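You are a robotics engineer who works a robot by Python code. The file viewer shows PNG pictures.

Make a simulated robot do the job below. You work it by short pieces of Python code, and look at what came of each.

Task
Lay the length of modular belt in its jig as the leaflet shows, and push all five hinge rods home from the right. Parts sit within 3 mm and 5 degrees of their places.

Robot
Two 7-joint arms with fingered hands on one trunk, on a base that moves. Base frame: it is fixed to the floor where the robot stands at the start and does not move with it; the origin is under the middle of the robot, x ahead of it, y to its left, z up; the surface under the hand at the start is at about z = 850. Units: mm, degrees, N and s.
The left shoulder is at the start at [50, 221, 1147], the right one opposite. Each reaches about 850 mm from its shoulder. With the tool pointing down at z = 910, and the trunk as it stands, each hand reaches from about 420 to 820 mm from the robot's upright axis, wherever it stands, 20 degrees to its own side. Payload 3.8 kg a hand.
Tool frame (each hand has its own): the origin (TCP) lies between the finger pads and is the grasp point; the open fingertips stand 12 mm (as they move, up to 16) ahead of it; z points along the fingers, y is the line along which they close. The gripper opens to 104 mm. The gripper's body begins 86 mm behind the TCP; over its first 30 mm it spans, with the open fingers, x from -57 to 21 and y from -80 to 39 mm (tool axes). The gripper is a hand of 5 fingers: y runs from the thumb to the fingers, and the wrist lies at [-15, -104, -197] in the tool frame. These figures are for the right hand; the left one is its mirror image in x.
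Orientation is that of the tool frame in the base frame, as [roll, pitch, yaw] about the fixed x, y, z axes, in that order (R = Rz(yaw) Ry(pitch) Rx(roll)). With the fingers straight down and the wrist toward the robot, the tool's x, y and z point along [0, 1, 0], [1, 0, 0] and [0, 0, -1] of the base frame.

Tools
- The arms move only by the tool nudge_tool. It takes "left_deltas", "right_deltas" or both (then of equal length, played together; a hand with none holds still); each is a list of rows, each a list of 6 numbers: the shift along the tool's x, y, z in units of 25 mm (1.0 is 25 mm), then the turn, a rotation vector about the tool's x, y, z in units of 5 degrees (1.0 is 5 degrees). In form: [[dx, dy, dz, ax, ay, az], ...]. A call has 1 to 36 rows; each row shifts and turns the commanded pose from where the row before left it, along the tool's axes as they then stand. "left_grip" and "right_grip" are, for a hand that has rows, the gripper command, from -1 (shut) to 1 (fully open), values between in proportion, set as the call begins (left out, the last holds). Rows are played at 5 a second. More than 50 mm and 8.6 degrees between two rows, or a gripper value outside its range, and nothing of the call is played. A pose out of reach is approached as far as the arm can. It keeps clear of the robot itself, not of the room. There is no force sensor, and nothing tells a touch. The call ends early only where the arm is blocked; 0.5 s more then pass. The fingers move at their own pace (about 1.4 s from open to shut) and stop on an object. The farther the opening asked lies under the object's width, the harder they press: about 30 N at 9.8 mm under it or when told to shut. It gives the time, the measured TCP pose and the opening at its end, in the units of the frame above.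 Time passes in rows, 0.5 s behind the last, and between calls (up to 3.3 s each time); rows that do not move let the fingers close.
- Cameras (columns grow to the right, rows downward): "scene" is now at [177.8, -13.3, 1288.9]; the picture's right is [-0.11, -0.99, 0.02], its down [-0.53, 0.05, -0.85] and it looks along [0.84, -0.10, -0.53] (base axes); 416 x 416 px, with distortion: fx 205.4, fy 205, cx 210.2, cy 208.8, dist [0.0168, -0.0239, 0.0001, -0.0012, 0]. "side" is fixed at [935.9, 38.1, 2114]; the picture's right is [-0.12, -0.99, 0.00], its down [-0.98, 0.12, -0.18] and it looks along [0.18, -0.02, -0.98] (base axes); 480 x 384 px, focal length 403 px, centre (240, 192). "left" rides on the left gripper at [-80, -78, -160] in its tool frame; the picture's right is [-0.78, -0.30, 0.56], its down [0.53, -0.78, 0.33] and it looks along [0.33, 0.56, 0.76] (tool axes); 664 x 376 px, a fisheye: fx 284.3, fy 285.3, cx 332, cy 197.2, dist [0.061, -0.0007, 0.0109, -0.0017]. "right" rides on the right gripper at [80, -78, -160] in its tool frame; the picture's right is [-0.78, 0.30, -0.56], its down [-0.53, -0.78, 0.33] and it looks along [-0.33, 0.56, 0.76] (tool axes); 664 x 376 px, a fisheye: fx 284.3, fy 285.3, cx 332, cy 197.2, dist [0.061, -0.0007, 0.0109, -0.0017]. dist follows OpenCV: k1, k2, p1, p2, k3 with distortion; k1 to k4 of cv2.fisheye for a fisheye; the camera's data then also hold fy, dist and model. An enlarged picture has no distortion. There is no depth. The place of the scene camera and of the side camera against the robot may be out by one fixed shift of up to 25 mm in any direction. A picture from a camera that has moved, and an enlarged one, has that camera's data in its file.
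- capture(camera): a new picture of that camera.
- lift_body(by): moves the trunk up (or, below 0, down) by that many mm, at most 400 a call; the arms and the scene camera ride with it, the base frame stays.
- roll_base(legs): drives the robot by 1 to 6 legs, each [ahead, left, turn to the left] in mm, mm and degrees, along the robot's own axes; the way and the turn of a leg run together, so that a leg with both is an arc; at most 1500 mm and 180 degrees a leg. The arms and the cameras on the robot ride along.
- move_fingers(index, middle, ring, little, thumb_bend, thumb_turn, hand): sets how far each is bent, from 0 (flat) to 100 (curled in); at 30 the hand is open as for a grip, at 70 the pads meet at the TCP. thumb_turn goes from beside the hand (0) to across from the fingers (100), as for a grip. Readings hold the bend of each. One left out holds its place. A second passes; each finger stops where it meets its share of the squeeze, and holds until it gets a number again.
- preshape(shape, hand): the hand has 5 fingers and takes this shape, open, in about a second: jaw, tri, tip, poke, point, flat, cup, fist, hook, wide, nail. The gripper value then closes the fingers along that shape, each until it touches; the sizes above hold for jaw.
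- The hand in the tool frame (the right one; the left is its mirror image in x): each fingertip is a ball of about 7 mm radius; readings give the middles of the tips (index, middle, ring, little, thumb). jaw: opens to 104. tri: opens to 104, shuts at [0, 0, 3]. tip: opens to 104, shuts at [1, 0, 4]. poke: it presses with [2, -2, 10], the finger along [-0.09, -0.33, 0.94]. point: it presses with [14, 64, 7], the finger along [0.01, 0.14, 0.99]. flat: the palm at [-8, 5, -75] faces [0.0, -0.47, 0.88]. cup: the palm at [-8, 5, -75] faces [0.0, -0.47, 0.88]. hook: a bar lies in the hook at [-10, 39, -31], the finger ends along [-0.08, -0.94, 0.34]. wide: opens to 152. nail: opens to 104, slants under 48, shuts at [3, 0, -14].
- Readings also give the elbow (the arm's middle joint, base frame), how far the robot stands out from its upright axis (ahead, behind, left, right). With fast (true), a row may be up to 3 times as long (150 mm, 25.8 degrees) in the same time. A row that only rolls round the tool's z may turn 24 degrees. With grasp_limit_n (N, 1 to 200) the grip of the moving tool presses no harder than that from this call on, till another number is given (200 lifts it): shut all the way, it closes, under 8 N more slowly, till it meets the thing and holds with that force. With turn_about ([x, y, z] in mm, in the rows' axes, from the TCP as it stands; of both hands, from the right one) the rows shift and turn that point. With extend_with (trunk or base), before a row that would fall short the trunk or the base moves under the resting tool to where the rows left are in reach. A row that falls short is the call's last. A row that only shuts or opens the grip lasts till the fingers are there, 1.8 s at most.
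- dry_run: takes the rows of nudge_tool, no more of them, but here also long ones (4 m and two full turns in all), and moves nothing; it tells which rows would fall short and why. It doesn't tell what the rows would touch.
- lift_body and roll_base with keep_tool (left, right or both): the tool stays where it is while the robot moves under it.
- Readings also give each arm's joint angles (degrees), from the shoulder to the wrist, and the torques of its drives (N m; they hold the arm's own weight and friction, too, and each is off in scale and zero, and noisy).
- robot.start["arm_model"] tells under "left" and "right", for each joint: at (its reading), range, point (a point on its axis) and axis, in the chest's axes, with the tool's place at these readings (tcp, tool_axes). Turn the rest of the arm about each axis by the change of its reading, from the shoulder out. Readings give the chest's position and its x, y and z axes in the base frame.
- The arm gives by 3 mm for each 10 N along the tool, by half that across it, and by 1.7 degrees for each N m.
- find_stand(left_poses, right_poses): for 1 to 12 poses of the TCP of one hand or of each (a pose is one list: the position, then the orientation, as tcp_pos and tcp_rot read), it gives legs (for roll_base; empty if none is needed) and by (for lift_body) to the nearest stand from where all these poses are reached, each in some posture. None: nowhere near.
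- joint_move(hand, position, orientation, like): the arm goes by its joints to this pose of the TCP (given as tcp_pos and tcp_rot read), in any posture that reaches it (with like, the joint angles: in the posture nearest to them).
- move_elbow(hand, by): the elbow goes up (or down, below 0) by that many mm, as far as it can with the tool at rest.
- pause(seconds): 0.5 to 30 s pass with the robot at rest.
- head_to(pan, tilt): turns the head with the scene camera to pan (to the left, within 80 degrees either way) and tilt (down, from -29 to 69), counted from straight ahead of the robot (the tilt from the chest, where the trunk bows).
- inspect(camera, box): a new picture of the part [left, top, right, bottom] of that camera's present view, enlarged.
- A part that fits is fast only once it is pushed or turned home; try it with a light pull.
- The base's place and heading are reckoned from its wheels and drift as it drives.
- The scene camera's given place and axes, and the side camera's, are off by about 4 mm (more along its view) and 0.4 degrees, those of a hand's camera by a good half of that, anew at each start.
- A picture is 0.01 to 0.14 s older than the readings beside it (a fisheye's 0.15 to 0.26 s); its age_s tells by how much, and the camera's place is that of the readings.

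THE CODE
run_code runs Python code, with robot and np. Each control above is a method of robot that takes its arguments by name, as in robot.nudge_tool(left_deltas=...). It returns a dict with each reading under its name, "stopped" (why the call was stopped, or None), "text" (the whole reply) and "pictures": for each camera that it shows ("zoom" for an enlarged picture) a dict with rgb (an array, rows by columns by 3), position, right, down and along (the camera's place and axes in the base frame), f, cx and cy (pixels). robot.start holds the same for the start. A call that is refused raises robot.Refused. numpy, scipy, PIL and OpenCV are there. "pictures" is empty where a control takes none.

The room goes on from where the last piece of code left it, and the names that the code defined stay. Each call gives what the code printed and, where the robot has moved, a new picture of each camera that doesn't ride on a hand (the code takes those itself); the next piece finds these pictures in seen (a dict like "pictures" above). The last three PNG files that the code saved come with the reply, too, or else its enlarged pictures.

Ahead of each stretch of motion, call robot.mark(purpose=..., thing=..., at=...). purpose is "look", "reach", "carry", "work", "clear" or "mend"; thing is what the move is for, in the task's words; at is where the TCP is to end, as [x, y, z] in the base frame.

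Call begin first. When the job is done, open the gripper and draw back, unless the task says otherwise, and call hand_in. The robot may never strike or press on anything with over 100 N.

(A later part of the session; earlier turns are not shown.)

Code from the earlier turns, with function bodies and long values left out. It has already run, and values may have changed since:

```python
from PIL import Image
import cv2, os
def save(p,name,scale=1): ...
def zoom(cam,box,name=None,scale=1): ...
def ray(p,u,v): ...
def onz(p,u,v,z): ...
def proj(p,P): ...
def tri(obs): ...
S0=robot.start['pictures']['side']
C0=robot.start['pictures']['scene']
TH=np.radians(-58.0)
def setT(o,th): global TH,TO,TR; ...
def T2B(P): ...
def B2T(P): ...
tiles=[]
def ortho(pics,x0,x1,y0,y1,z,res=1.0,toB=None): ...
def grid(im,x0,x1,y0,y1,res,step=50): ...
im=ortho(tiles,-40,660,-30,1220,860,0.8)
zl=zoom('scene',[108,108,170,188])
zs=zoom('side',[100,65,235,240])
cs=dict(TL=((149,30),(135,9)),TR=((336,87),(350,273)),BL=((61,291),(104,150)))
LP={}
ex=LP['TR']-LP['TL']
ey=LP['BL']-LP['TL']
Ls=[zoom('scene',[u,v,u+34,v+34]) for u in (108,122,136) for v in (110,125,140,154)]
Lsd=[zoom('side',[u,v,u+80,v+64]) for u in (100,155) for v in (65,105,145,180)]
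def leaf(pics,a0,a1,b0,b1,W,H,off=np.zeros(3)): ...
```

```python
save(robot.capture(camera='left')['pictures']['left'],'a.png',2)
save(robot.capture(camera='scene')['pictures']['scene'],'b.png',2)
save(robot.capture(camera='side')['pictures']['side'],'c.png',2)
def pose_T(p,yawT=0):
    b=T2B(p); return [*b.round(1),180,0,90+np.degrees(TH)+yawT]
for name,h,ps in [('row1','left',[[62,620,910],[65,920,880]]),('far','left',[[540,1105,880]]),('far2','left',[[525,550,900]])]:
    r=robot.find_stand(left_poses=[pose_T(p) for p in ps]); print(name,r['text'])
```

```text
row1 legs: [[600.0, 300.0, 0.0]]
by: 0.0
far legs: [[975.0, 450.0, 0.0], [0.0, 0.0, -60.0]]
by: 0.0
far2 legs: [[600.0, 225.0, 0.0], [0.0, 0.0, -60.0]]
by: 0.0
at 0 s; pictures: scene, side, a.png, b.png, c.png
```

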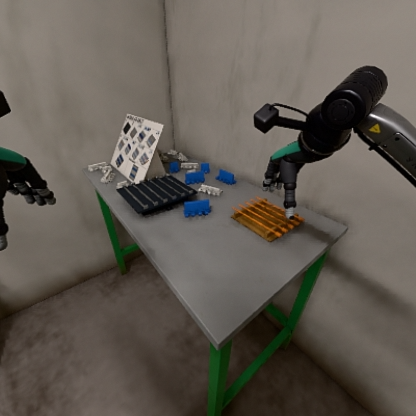

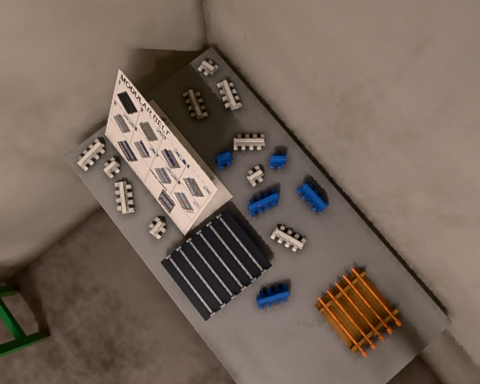

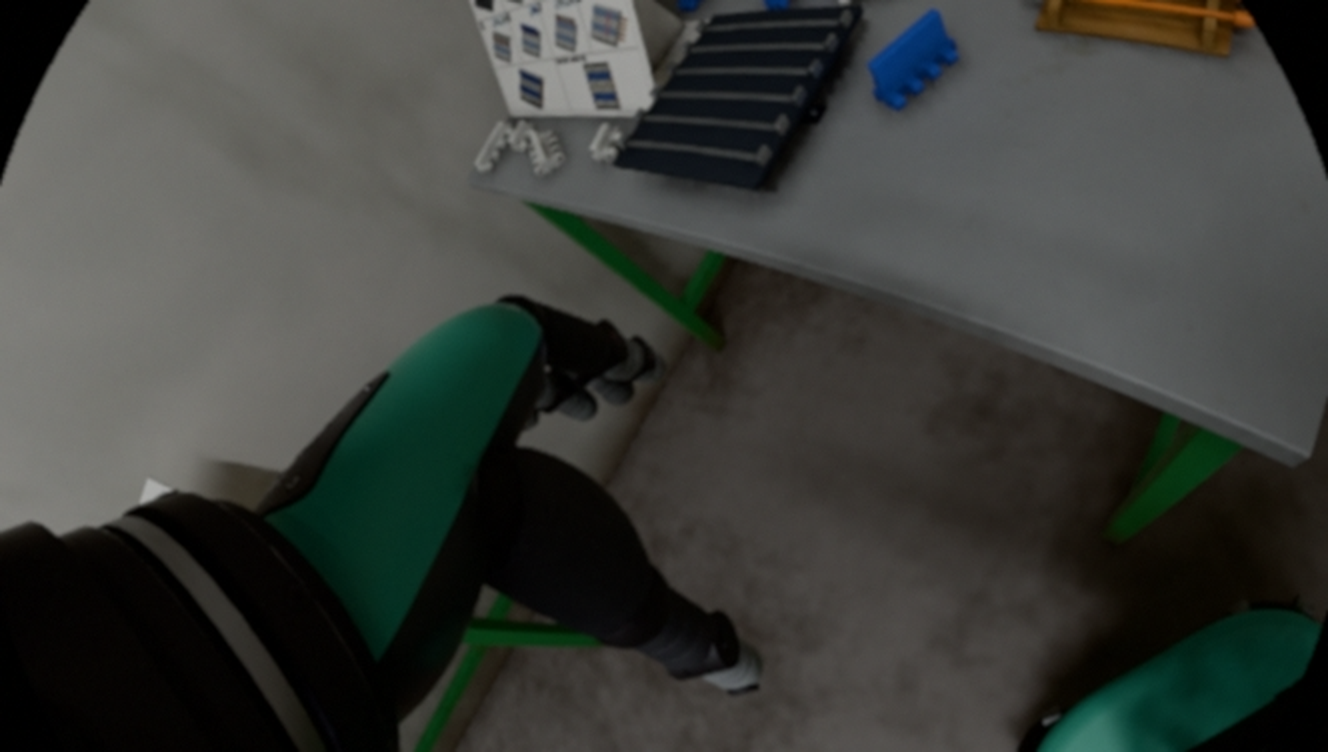

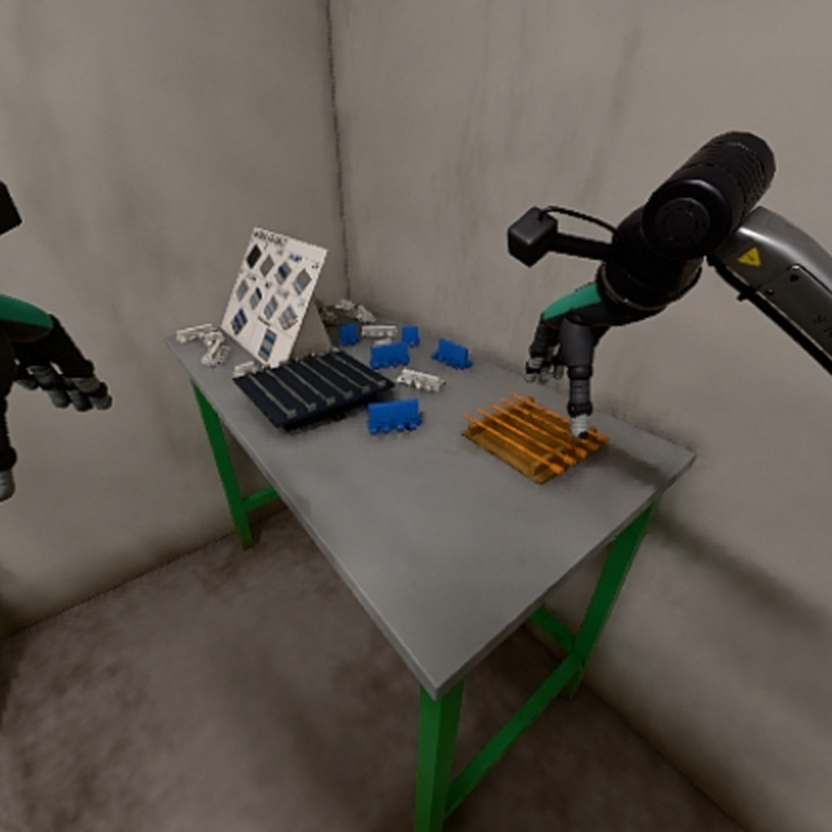

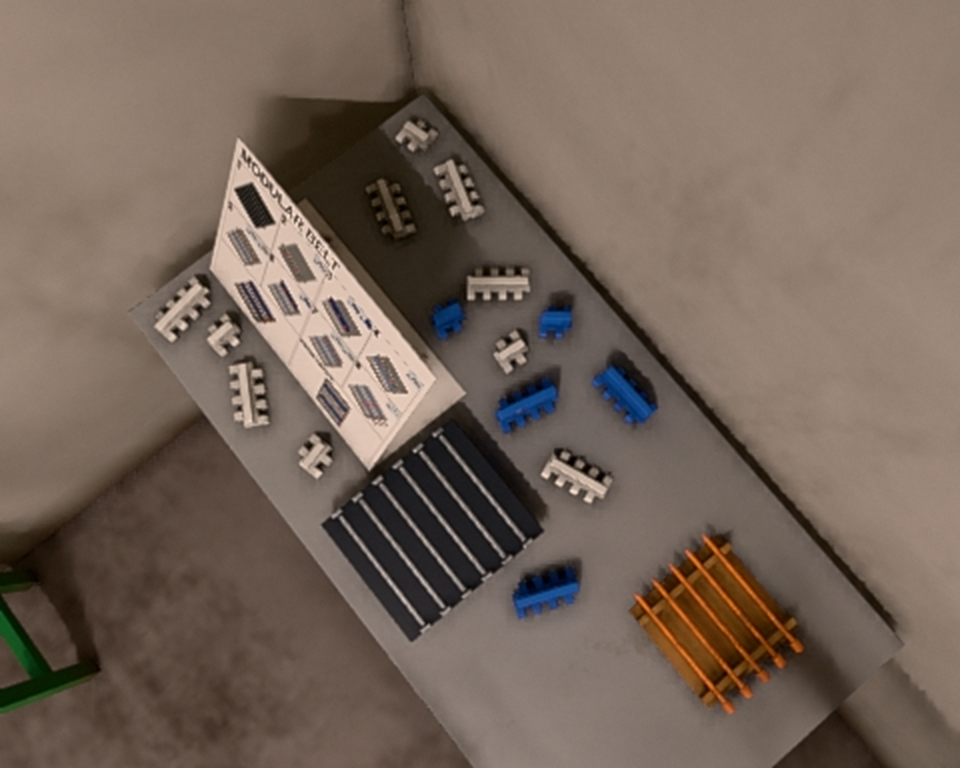

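```python
def stand_T(legs,start=(0,0,0)):
    x,y,h=start
    for a,l,t in legs:
        c,s=np.cos(np.radians(h)),np.sin(np.radians(h)); x+=c*a-s*l; y+=s*a+c*l; h+=t
    return B2T([x,y,0])[:2].round(0),round(h-np.degrees(TH))
for x in (500,560,600,640,680,720,760):
  for y in (700,1100):
    r=robot.find_stand(left_poses=[pose_T([x,y,880])])
    print(x,y,r.get('legs'),r.get('by'), stand_T(r['legs']) if r.get('legs') is not None else r['text'])
```

```text
500 700 [[600.0, 225.0, 0.0], [0.0, 0.0, -60.0]] 0.0 (array([-120.,  343.]), -2)
500 1100 [[900.0, 375.0, 0.0], [0.0, 0.0, -60.0]] 0.0 (array([-88., 677.]), -2)
560 700 [[675.0, 300.0, 0.0], [0.0, 0.0, -60.0]] -100.0 (array([-143.,  446.]), -2)
560 1100 [[975.0, 525.0, 0.0], [0.0, 0.0, -90.0]] 0.0 (array([-175.,  820.]), -32)
600 700 [[675.0, 300.0, 0.0], [0.0, 0.0, -90.0]] 0.0 (array([-143.,  446.]), -32)
600 1100 [[975.0, 525.0, 0.0], [0.0, 0.0, -90.0]] 0.0 (array([-175.,  820.]), -32)
640 700 [[1125.0, -825.0, 0.0]] 0.0 (array([1049.,  232.]), 58)
640 1100 [[975.0, 525.0, 0.0], [0.0, 0.0, -90.0]] 0.0 (array([-175.,  820.]), -32)
680 700 [[1125.0, -825.0, 0.0]] 0.0 (array([1049.,  232.]), 58)
680 1100 None None legs: None
by: None
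720 700 [[1125.0, -825.0, 0.0]] 0.0 (array([1049.,  232.]), 58)
720 1100 None None legs: None
by: None
760 700 [[1125.0, -825.0, 0.0]] 0.0 (array([1049.,  232.]), 58)
760 1100 None None legs: None
by: None
at 0 s; pictures: scene, side
```

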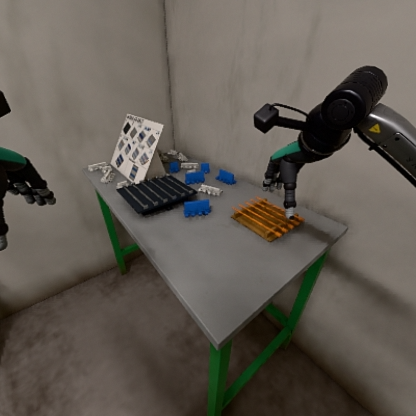

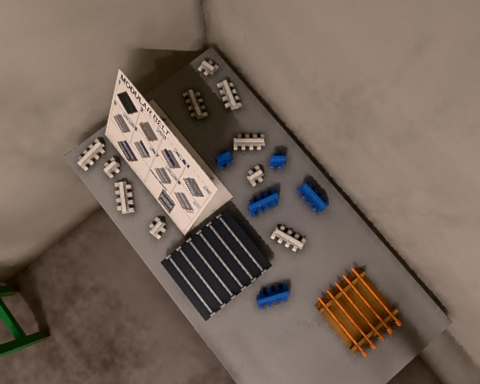

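```python
from scipy.spatial.transform import Rotation as Ro, Slerp
from scipy.optimize import least_squares
AM=robot.start['arm_model']
def rpy2R(r): return Ro.from_euler('xyz',r,degrees=True).as_matrix()
def R2rpy(R): return Ro.from_matrix(R).as_euler('xyz',degrees=True)
def rot(ax,deg):
    ax=np.array(ax,float); ax=ax/np.linalg.norm(ax); a=np.radians(deg)
    K=np.array([[0,-ax[2],ax[1]],[ax[2],0,-ax[0]],[-ax[1],ax[0],0]])
    return np.eye(3)+np.sin(a)*K+(1-np.cos(a))*K@K
Rx=lambda d:rot([1,0,0],d); Ry=lambda d:rot([0,1,0],d); Rz=lambda d:rot([0,0,1],d)
def fk(h,q,full=False):
    m=AM[h]; R=np.eye(3); t=np.zeros(3); pts=[]; axs=[]
    for i in range(7):
        p=np.array(m['point'][i]); a=np.array(m['axis'][i])
        pts.append(R@p+t); axs.append(R@a)
        Ri=rot(a,q[i]-m['at'][i]); t=t+R@(p-Ri@p); R=R@Ri
    P=R@np.array(m['tcp'])+t; RR=R@np.array(m['tool_axes']).T
    return (P,RR,np.array(pts),np.array(axs)) if full else (P,RR)
st=robot.start
CH=np.array(st['chest axes']).T; CP=np.array(st['chest position'])
for h in ('left','right'):
    P,RR,pts,axs=fk(h,st[h+'_joint angles'],True)
    print(h,CH@P+CP,st[h+'_tcp_pos'],R2rpy(CH@RR),CH@pts[3]+CP,st[h+'_elbow'], 'wrist in tool',RR.T@(pts[5]-P), 'j7 in tool',RR.T@axs[6])
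for z in (1300,1500,1600,1700,1800,1900):
  for x in (560,620):
    r=robot.find_stand(left_poses=[[*T2B([x,800,z]),*R2rpy(TR@Ry(-53)@rpy2R([180,0,90]))]])
    print(x,z,r.get('legs'),r.get('by'), stand_T(r['legs']) if r.get('legs') is not None else r['text'])
```

```text
left [ 479.81825211  225.04438554 1092.44493532] [478.5, 226.3, 1091.7] [ 1.79991834e+02 -4.54198131e-02  9.00007595e+01] [ 230.91850296  440.45428955 1071.98798749] [230.7, 437.4, 1074.7] wrist in tool [  15.01313 -104.51695 -197.22143] j7 in tool [ 7.0850000e-05 -6.0184073e-01 -7.9861235e-01]
right [ 550.93125066 -212.51210753 1066.18170826] [549.8, -211.7, 1064.8] [-1.79979012e+02  3.17660533e-02  8.99915732e+01] [ 253.06271677 -426.67298634 1086.57452253] [252.2, -424.7, 1084.6] wrist in tool [ -14.98687025 -104.49219923 -197.27190058] j7 in tool [2.9180000e-05 6.0185463e-01 7.9865434e-01]
560 1300 [[675.0, 300.0, 0.0], [0.0, 0.0, -60.0]] 0.0 (array([-143.,  446.]), -2)
620 1300 [[750.0, 300.0, 0.0], [0.0, 0.0, -60.0]] 0.0 (array([-104.,  510.]), -2)
560 1500 [[825.0, 375.0, 0.0], [0.0, 0.0, -90.0]] 0.0 (array([-128.,  613.]), -32)
620 1500 [[825.0, 375.0, 0.0], [0.0, 0.0, -90.0]] 0.0 (array([-128.,  613.]), -32)
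560 1600 [[750.0, 450.0, 0.0], [0.0, 0.0, -90.0]] 200.0 (array([-231.,  589.]), -32)
620 1600 [[750.0, 450.0, 0.0], [0.0, 0.0, -90.0]] 200.0 (array([-231.,  589.]), -32)
560 1700 [[750.0, 450.0, 0.0], [0.0, 0.0, -90.0]] 200.0 (array([-231.,  589.]), -32)
620 1700 None None legs: None
by: None
560 1800 None None legs: None
by: None
620 1800 None None legs: None
by: None
560 1900 None None legs: None
by: None
620 1900 None None legs: None
by: None
at 0 s; pictures: scene, side
```

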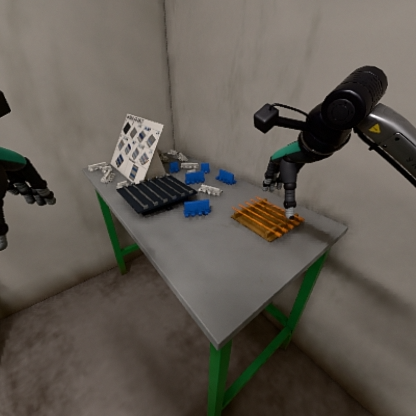

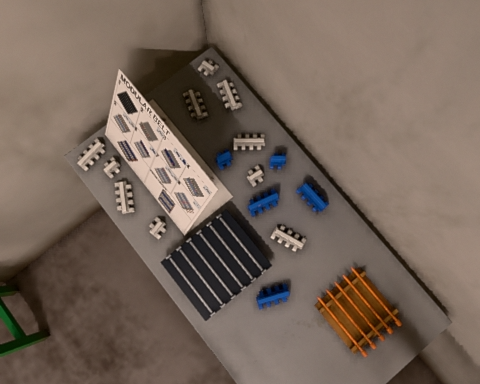

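```python
def zoom_at(cam,pic,Pb,half,name=None,scale=2):
    uv=proj(pic,Pb)[0]; h,w=pic['rgb'].shape[:2]
    hw=half*w/h
    b=[max(0,uv[0]-hw),max(0,uv[1]-half),min(w,uv[0]+hw),min(h,uv[1]+half)]
    return zoom(cam,[float(round(x)) for x in b],name,scale)
z1=zoom_at('scene',C0,T2B([235,397,875]),18,'a.png',3)
z2=zoom_at('scene',C0,T2B([385,500,865]),14,'b.png',3)
z3=zoom_at('scene',C0,T2B([100,475,890]),18,'c.png',3)
print(z1['f'],z2['f'],z3['f'])
```

```text
2373.0 2533.6 2373.0
at 0 s; pictures: a.png, b.png, c.png
```

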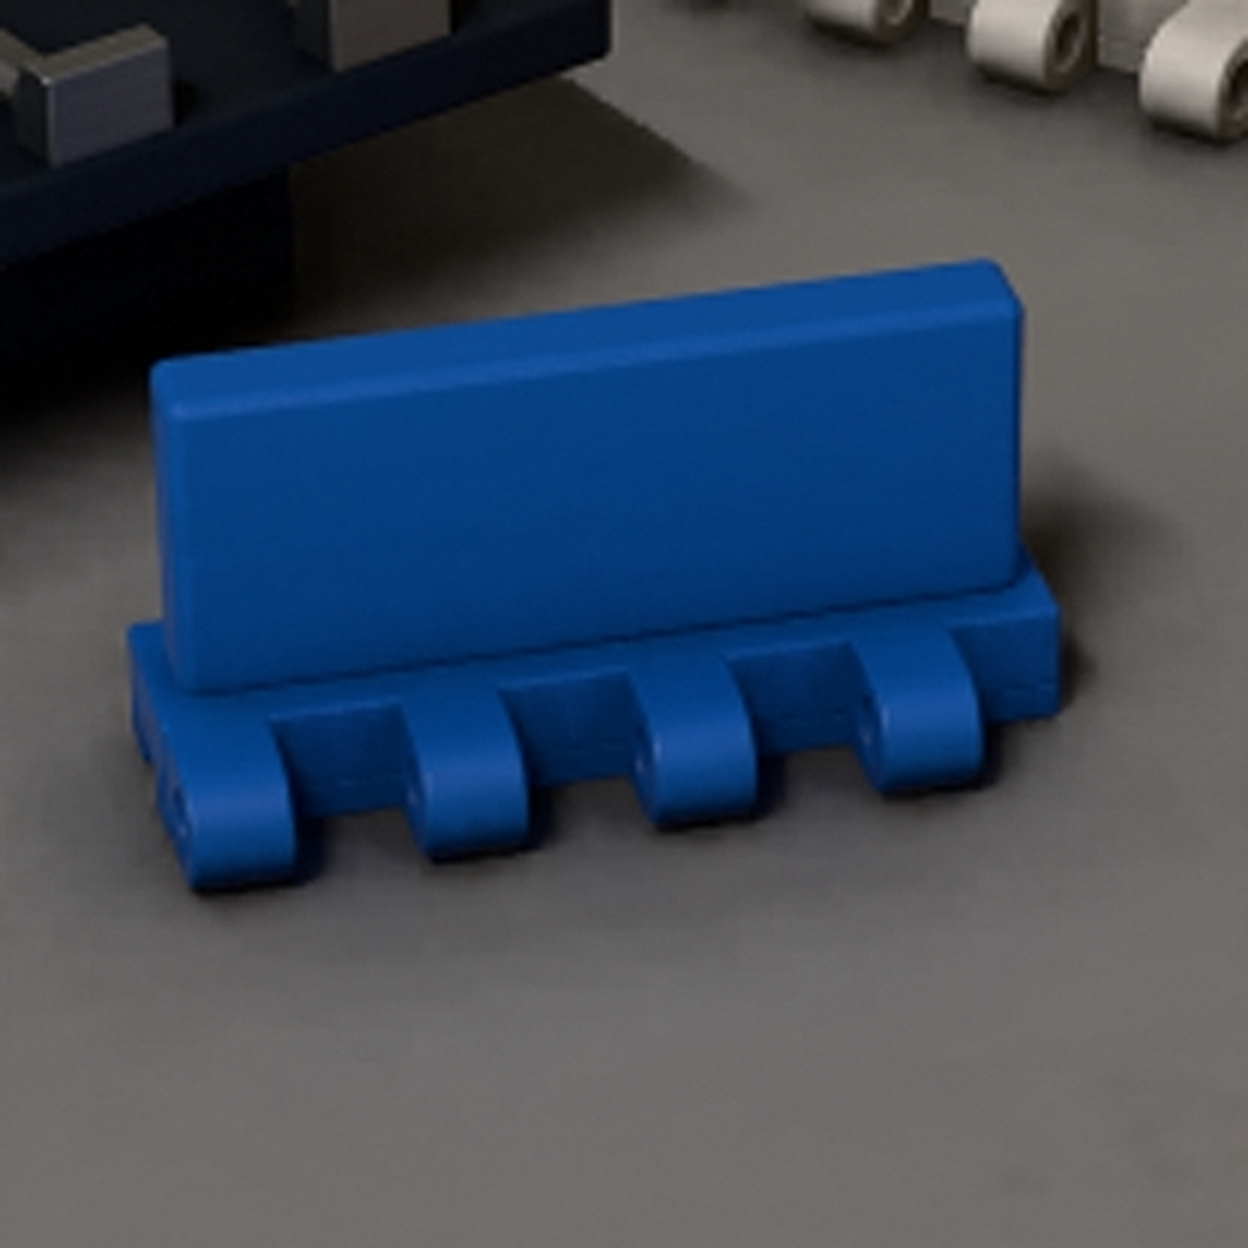

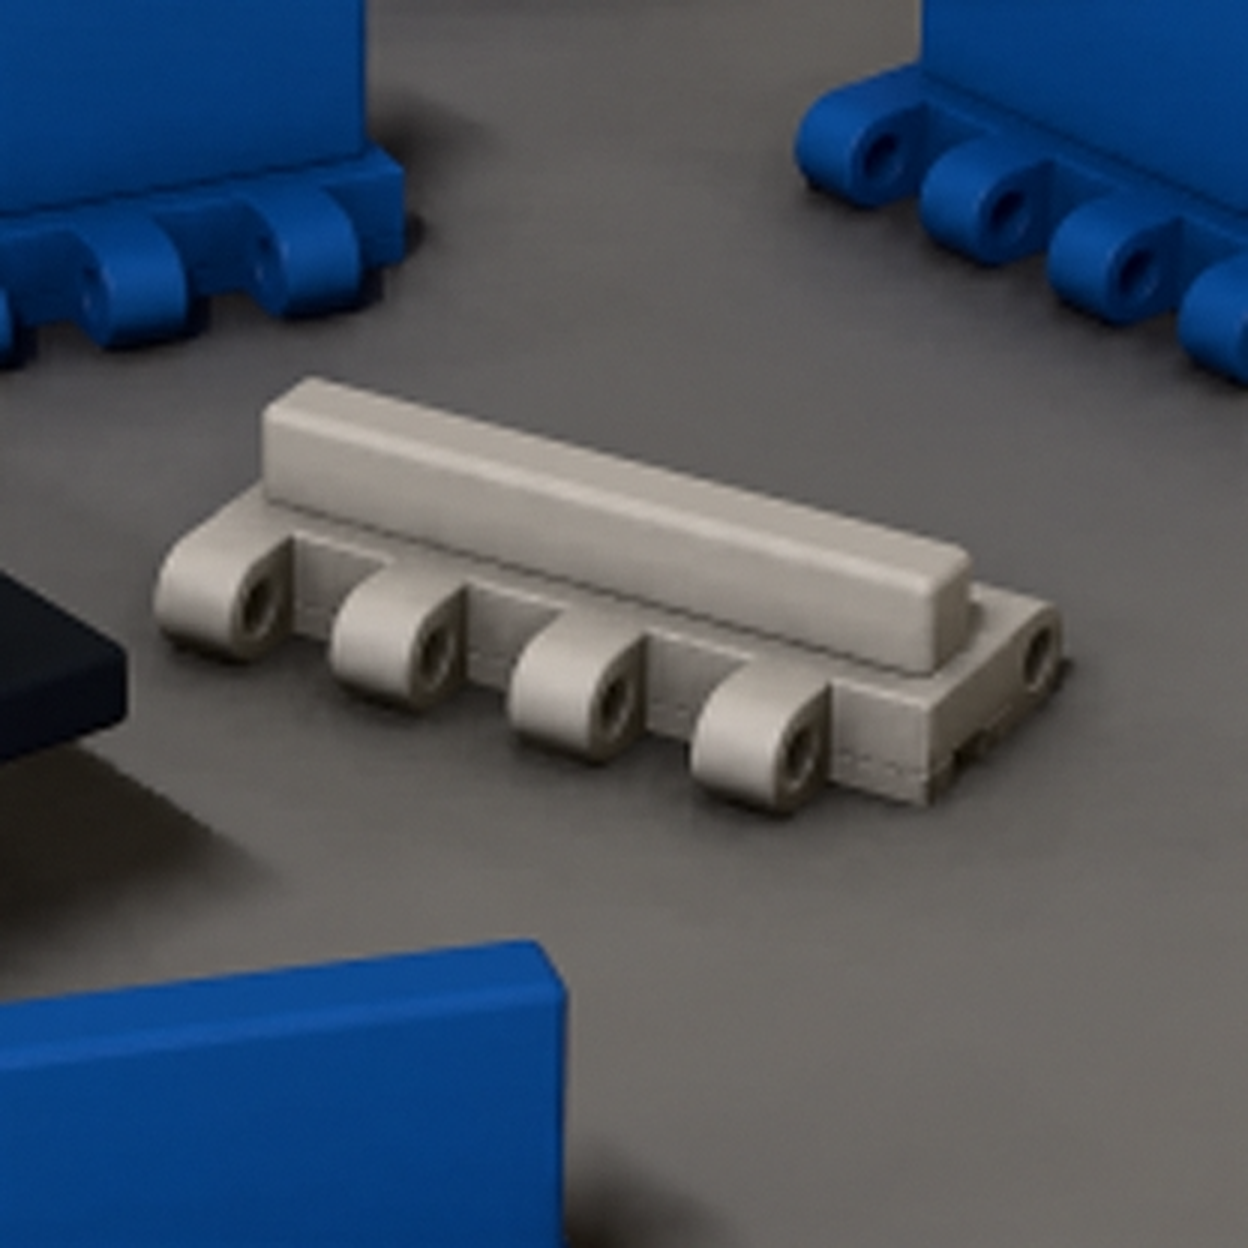

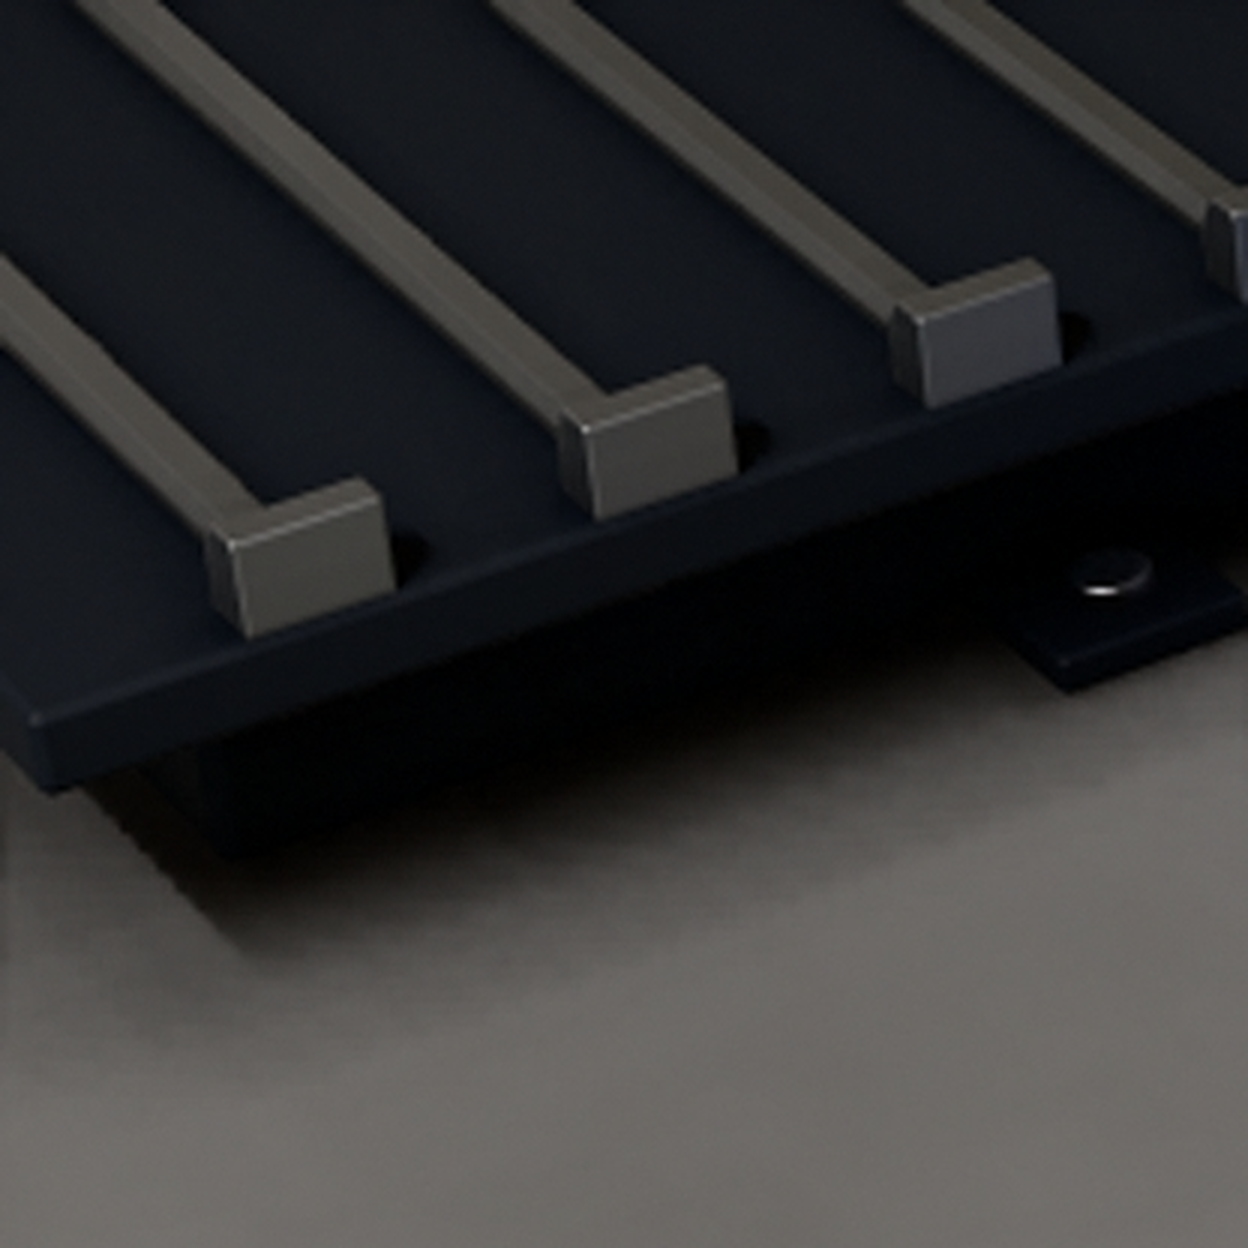

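```python
def ortho_show(pics,x0,x1,y0,y1,z,res,name,step=10,toB=None,gain=1):
    im=ortho(pics,x0,x1,y0,y1,z,res,toB)
    im=np.clip(im.astype(float)*gain,0,255).astype(np.uint8)
    Image.fromarray(grid(im,x0,x1,y0,y1,res,step)).save(name); return im
zz=[zoom_at('side',S0,T2B([385,500,866]),22)]
ortho_show(zz,335,440,440,560,870,0.1,'a.png')
zj=[zoom_at('side',S0,T2B([x,y,895]),32) for x in (70,160,250) for y in (490,575,660)]
ortho_show(zj,20,310,450,700,895,0.25,'b.png',20,gain=1.5)
zr=[zoom_at('side',S0,T2B([x,y,880]),32) for x in (360,460) for y in (120,200,280)]
ortho_show(zr,310,510,80,330,880,0.2,'c.png',20)
```

```text
at 0 s; pictures: a.png, b.png, c.png
```

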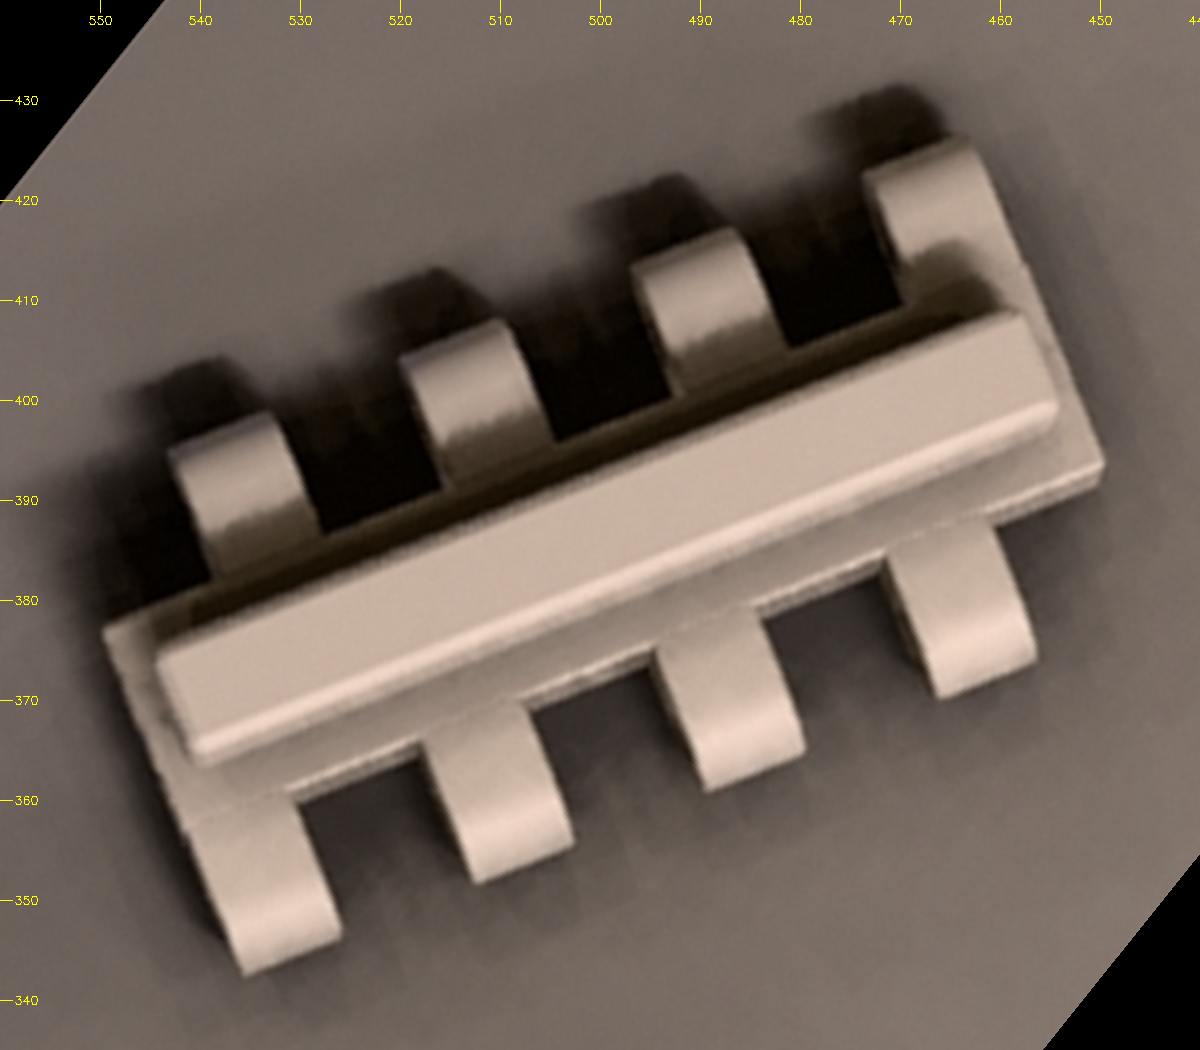

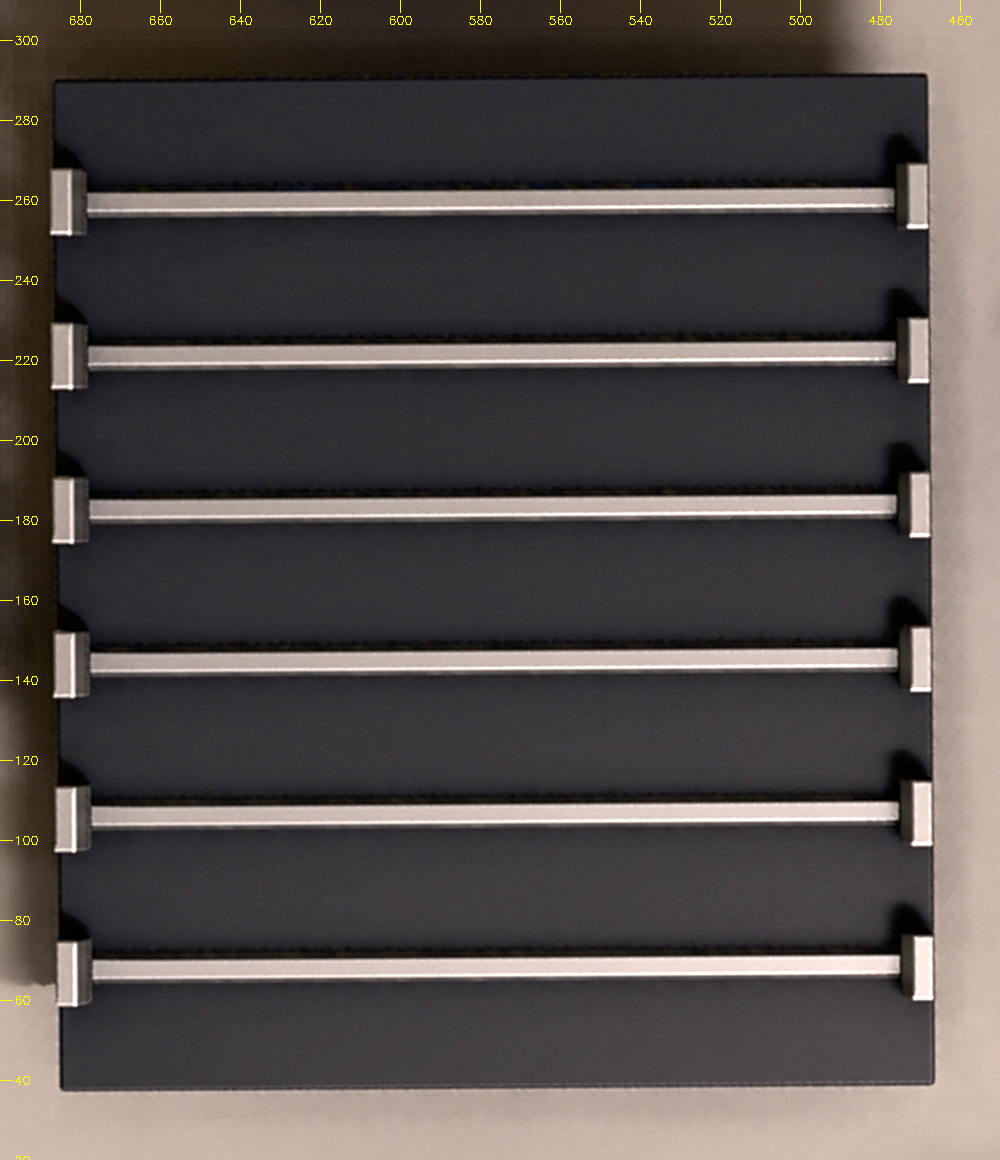

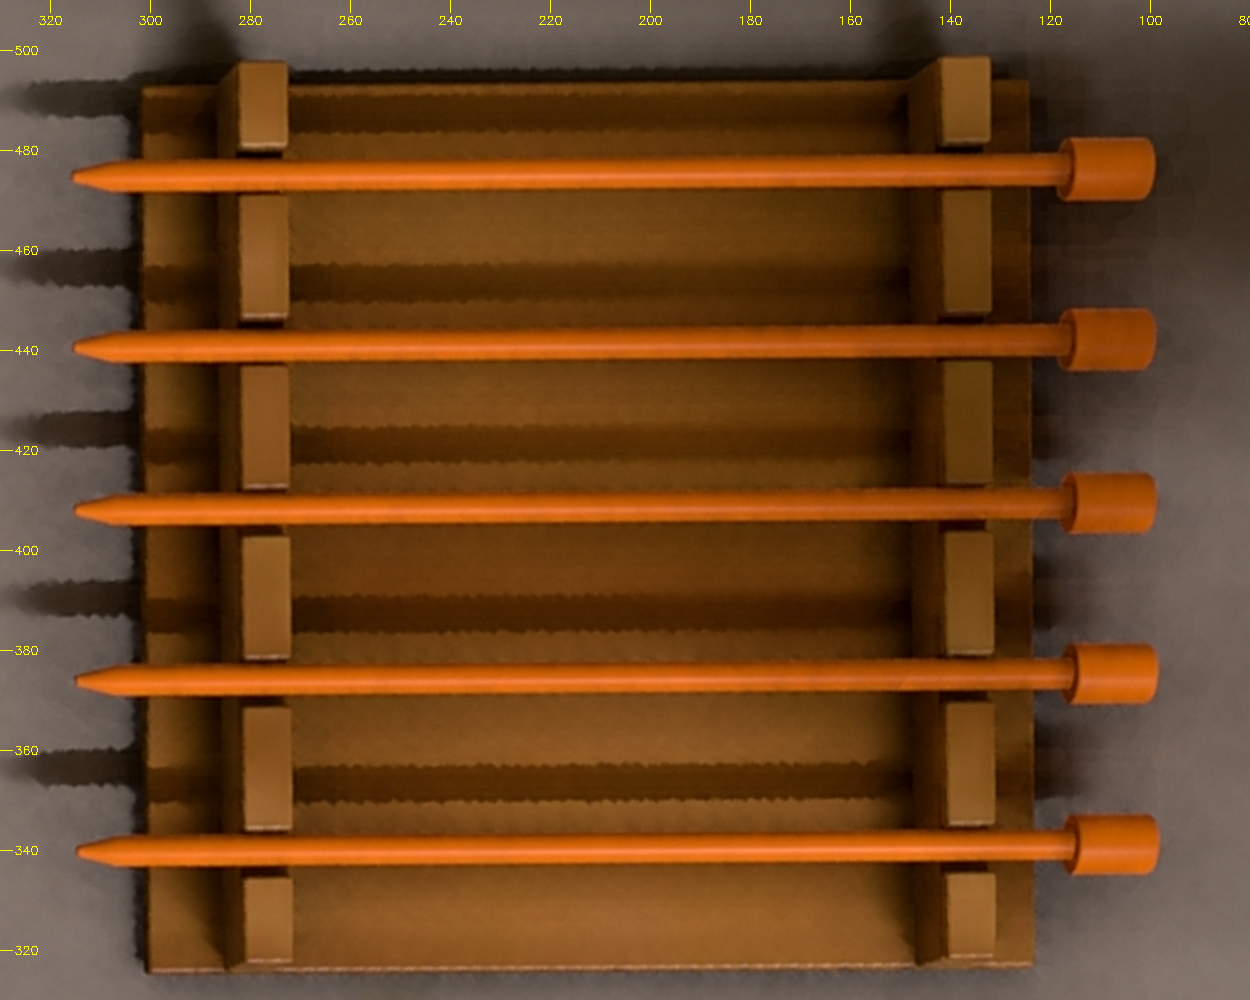

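```python
import time
Rh=TR@Ry(-53)@rpy2R([180,0,90])
t0=time.time()
for z in (700,900,1100,1400,1500,1600,1700):
  out=[]
  for x in range(440,860,40):
    r=robot.find_stand(left_poses=[[*T2B([x,790,z]),*R2rpy(Rh)]],right_poses=[[*T2B([x,350,z]),*R2rpy(Rh)]])
    if r.get('legs') is None: break
    s=stand_T(r['legs']); out.append((x,list(map(int,s[0])),s[1],r['by']))
    if s[0][0]>300: break
  print(z,out)
print(time.time()-t0)
```

```text
700 [(440, [-263, 256], -2, -200.0), (480, [-223, 319], -2, -200.0), (520, [-223, 319], -2, -200.0), (560, [-247, 422], -2, -200.0), (600, [-231, 589], -2, -200.0), (640, [-231, 589], -2, -200.0), (680, [-231, 589], -2, -200.0)]
900 [(440, [-143, 446], 28, 0.0), (480, [-120, 343], -2, 0.0), (520, [-120, 343], -2, 0.0), (560, [-223, 319], -2, -200.0), (600, [-143, 446], -2, -100.0), (640, [-143, 446], -2, -100.0), (680, [-143, 446], -2, -100.0), (720, [-143, 446], -2, -100.0)]
1100 [(440, [-183, 383], 28, 0.0), (480, [-143, 446], 28, 0.0), (520, [-120, 343], -2, 0.0), (560, [-120, 343], -2, 0.0), (600, [-143, 446], -2, 0.0), (640, [-104, 510], -2, 0.0), (680, [-104, 510], -2, 0.0), (720, [-88, 677], -2, 0.0)]
1400 [(440, [-120, 343], -2, 0.0), (480, [-120, 343], -2, 0.0), (520, [-143, 446], -2, 100.0), (560, [-104, 510], -2, 0.0), (600, [-104, 510], -2, 0.0), (640, [-104, 510], -2, 0.0)]
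1500 [(440, [-183, 383], -2, 200.0), (480, [-143, 446], -2, 100.0), (520, [-143, 446], -2, 100.0), (560, [-143, 446], -2, 100.0), (600, [-104, 510], -2, 0.0)]
1600 [(440, [-207, 486], -2, 200.0), (480, [-191, 653], -2, 200.0), (520, [-191, 653], -2, 200.0)]
1700 [(440, [-191, 653], -2, 200.0)]
23.554792404174805
at 0 s; pictures: scene, side
```

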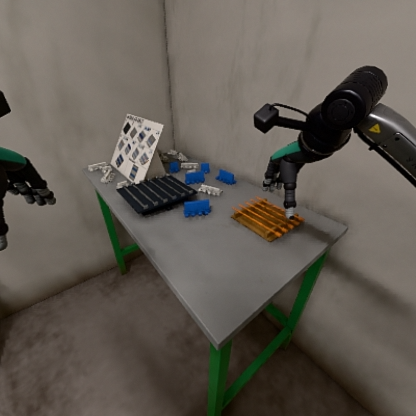

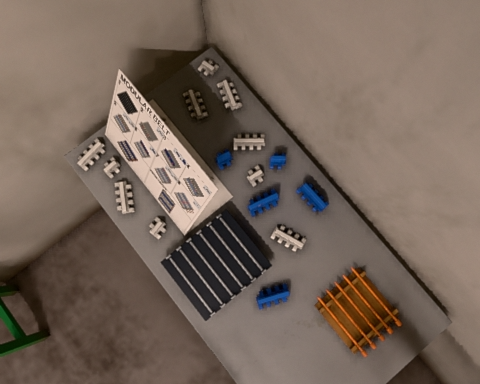

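```python
ST=dict(robot.start)
R0=rpy2R([180,0,90])
def cur(h): return np.array(ST[h+'_tcp_pos'],float),rpy2R(ST[h+'_tcp_rot'])
def rows_from(P0,Ra,poses):
    rows=[]
    for P,R in poses:
        rows.append([*(Ra.T@(P-P0)/25),*(np.degrees(Ro.from_matrix(Ra.T@R).as_rotvec())/5)]); P0,Ra=P,R
    return [[float(x) for x in r] for r in rows]
P,R=cur('right')
for tgt,yaw in [([400,-200,930],0),([320,-200,930],0),([250,-200,930],0),([350,0,930],0),([300,-400,930],0),([200,-450,930],0),([450,0,880],100),([450,-200,880],170)]:
    r=robot.dry_run(right_deltas=rows_from(P,R,[(np.array(tgt,float),Rz(yaw)@R0)])); print(tgt,yaw,r['text'],list(r.keys()))
zc=zoom('scene',[240,60,416,236]); im=cv2.resize(zc['rgb'],None,fx=2,fy=2)
P,RR,pts,axs=fk('right',ST['right_joint angles'],True); W=(CH@pts.T).T+CP; A=(CH@axs.T).T
def dot(im,p,P,s,c=(255,0,0),r=3):
    for uv in proj(p,P): cv2.circle(im,tuple(int(round(v*s)) for v in uv),r,c,-1 if r<5 else 1)
for k in range(-100,101,20): dot(im,zc,W[5]+k*A[5],2,(0,255,0))
for k in range(-100,141,20): dot(im,zc,W[5]+k*A[6],2,(0,128,255))
for k in range(0,330,20): dot(im,zc,W[5]+k*A[4]*np.sign(A[4]@(W[3]-W[5])),2,(255,255,0))
dot(im,zc,W[5],2); print(zc['f']*2/((W[5]-zc['position'])@zc['along']),'px per mm at wrist')
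Image.fromarray(im).save('a.png')
```

```text
[400, -200, 930] 0 right hand would fall short: row 1 (row 1: joint 4 at its end (1 is at the shoulder); short by 9.0 mm and 0.0 degrees; the last pose is in reach with the trunk moved by 50.0 mm; with extend_with the robot looks for a place from which the rows are in reach)
right fingertips at the last pose, as now bent (base frame): [[458.0, -194.0, 928.0], [459.0, -211.0, 927.0], [459.0, -228.0, 931.0], [457.0, -243.0, 950.0], [341.0, -200.0, 929.0]] ['stopped', 'text', 'right hand would fall short', 'right fingertips at the last pose, as now bent (base frame)', 'pictures']
[320, -200, 930] 0 right hand would fall short: row 1 (row 1: joint 4 at its end (1 is at the shoulder); short by 97.0 mm and 0.0 degrees; the last pose is in reach with the trunk moved by 150.0 mm; with extend_with the robot looks for a place from which the rows are in reach)
right fingertips at the last pose, as now bent (base frame): [[378.0, -194.0, 928.0], [379.0, -211.0, 927.0], [379.0, -228.0, 931.0], [377.0, -243.0, 950.0], [261.0, -200.0, 929.0]] ['stopped', 'text', 'right hand would fall short', 'right fingertips at the last pose, as now bent (base frame)', 'pictures']
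[250, -200, 930] 0 right hand would fall short: row 1 (row 1: joint 4 at its end (1 is at the shoulder); short by 165.0 mm and 0.0 degrees; the last pose is in reach with the trunk moved by 200.0 mm; with extend_with the robot looks for a place from which the rows are in reach)
right fingertips at the last pose, as now bent (base frame): [[308.0, -194.0, 928.0], [309.0, -211.0, 927.0], [309.0, -228.0, 931.0], [307.0, -243.0, 950.0], [191.0, -200.0, 929.0]] ['stopped', 'text', 'right hand would fall short', 'right fingertips at the last pose, as now bent (base frame)', 'pictures']
[350, 0, 930] 0 every row is in reach
right fingertips at the last pose, as now bent (base frame): [[408.0, 6.0, 928.0], [409.0, -11.0, 927.0], [409.0, -28.0, 931.0], [407.0, -43.0, 950.0], [291.0, 0.0, 929.0]] ['stopped', 'text', 'every row is in reach', 'right fingertips at the last pose, as now bent (base frame)', 'pictures']
[300, -400, 930] 0 right hand would fall short: row 1 (row 1: joint 4 at its end (1 is at the shoulder); short by 61.0 mm and 0.0 degrees; the last pose is in reach with the trunk moved by 50.0 mm; with extend_with the robot looks for a place from which the rows are in reach)
right fingertips at the last pose, as now bent (base frame): [[358.0, -394.0, 928.0], [359.0, -411.0, 927.0], [359.0, -428.0, 931.0], [357.0, -443.0, 950.0], [241.0, -400.0, 929.0]] ['stopped', 'text', 'right hand would fall short', 'right fingertips at the last pose, as now bent (base frame)', 'pictures']
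[200, -450, 930] 0 right hand would fall short: row 1 (row 1: joint 4 at its end (1 is at the shoulder); short by 206.0 mm and 0.0 degrees; the last pose is in reach with the trunk moved by 50.0 mm; with extend_with the robot looks for a place from which the rows are in reach)
right fingertips at the last pose, as now bent (base frame): [[258.0, -444.0, 928.0], [259.0, -461.0, 927.0], [259.0, -478.0, 931.0], [257.0, -493.0, 950.0], [141.0, -450.0, 929.0]] ['stopped', 'text', 'right hand would fall short', 'right fingertips at the last pose, as now bent (base frame)', 'pictures']
[450, 0, 880] 100 right hand would fall short: row 1 (row 1: joint 7 at its end (1 is at the shoulder); short by 151.0 mm and 51.0 degrees; another posture of the arm reaches the last pose; with extend_with the robot looks for a place from which the rows are in reach)
right fingertips at the last pose, as now bent (base frame): [[434.0, 56.0, 878.0], [450.0, 60.0, 877.0], [467.0, 63.0, 881.0], [482.0, 64.0, 900.0], [460.0, -58.0, 879.0]] ['stopped', 'text', 'right hand would fall short', 'right fingertips at the last pose, as now bent (base frame)', 'pictures']
[450, -200, 880] 170 right hand would fall short: row 1 (row 1: joint 7 at its end (1 is at the shoulder); short by 168.0 mm and 135.0 degrees; another posture of the arm reaches the last pose; with extend_with the robot looks for a place from which the rows are in reach)
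right fingertips at the last pose, as now bent (base frame): [[392.0, -196.0, 878.0], [394.0, -179.0, 877.0], [397.0, -162.0, 881.0], [401.0, -148.0, 900.0], [508.0, -210.0, 879.0]] ['stopped', 'text', 'right hand would fall short', 'right fingertips at the last pose, as now bent (base frame)', 'pictures']
3.5192674563705717 px per mm at wrist
at 0 s; pictures: scene, side, a.png
```

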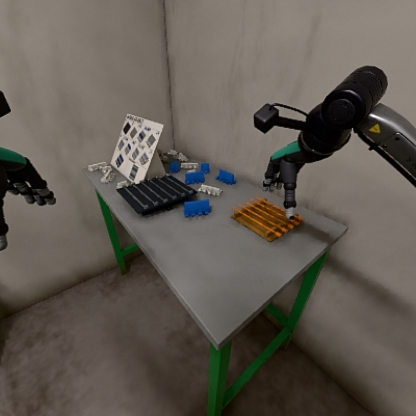

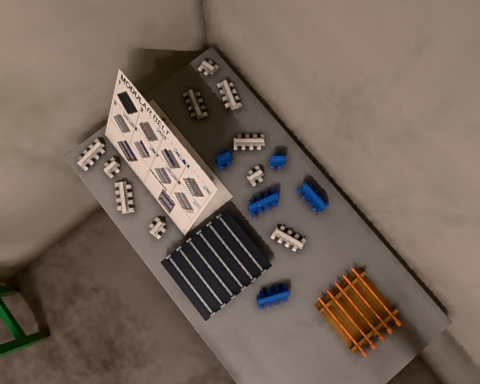

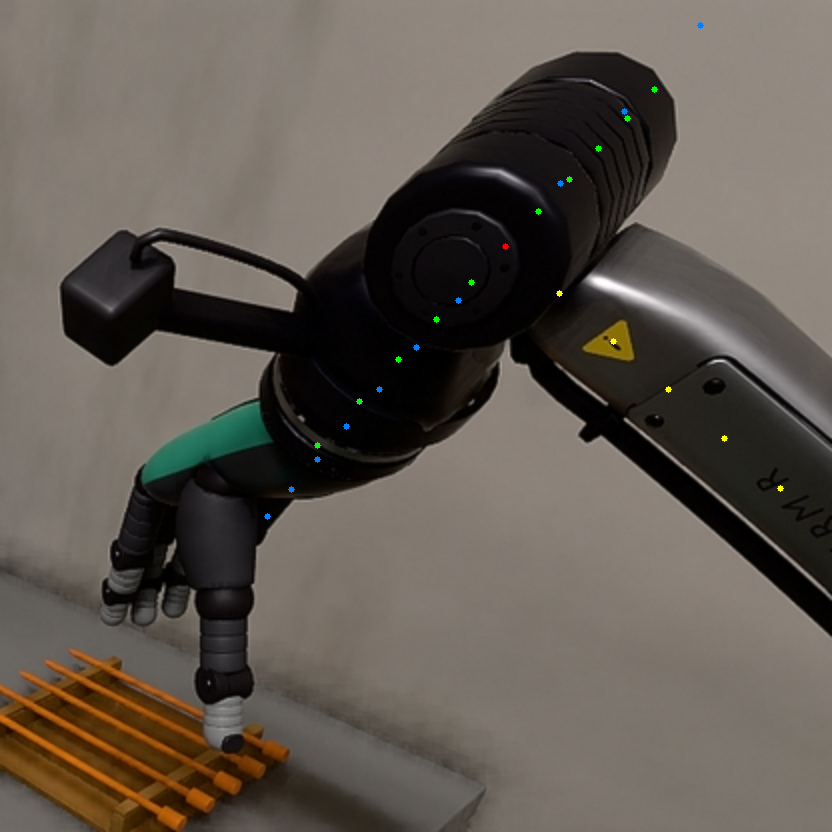

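```python
np.set_printoptions(suppress=True,precision=2,linewidth=160)
import scipy; print(scipy.__version__, os.cpu_count())
for h in ('left','right'):
    P,RR,pts,axs=fk(h,np.zeros(7),True)
    print(h,P,'\n',RR,'\n',pts,'\n',axs)
```

```text
1.16.1 2
left [   4.91  206.14 -840.23] 
 [[ 0.   0.8 -0.6]
 [ 1.  -0.   0. ]
 [ 0.  -0.6 -0.8]] 
 [[  39.7   152.1     0.2 ]
 [  39.7   221.1     0.2 ]
 [  39.77  221.18  -87.35]
 [  69.46  221.13 -291.82]
 [  39.97  221.15 -396.78]
 [  40.07  221.12 -619.81]
 [  40.11  221.14 -674.82]] 
 [[ 0. -1.  0.]
 [ 1.  0.  0.]
 [-0. -0.  1.]
 [ 0. -1. -0.]
 [-0. -0.  1.]
 [-0. -1.  0.]
 [-0.  0.  1.]]
right [   4.46 -206.06 -840.24] 
 [[ 0.   0.8 -0.6]
 [ 1.  -0.  -0. ]
 [-0.  -0.6 -0.8]] 
 [[  39.7  -152.1     0.2 ]
 [  39.7  -221.1     0.2 ]
 [  39.72 -221.12  -87.4 ]
 [  69.35 -221.12 -291.83]
 [  39.8  -221.08 -396.82]
 [  39.77 -221.09 -619.81]
 [  39.75 -221.05 -674.82]] 
 [[ 0. -1.  0.]
 [-1.  0. -0.]
 [ 0.  0. -1.]
 [ 0. -1. -0.]
 [ 0. -0. -1.]
 [ 0. -1.  0.]
 [ 0. -0. -1.]]
at 0 s; pictures: none, as the robot has not moved
```

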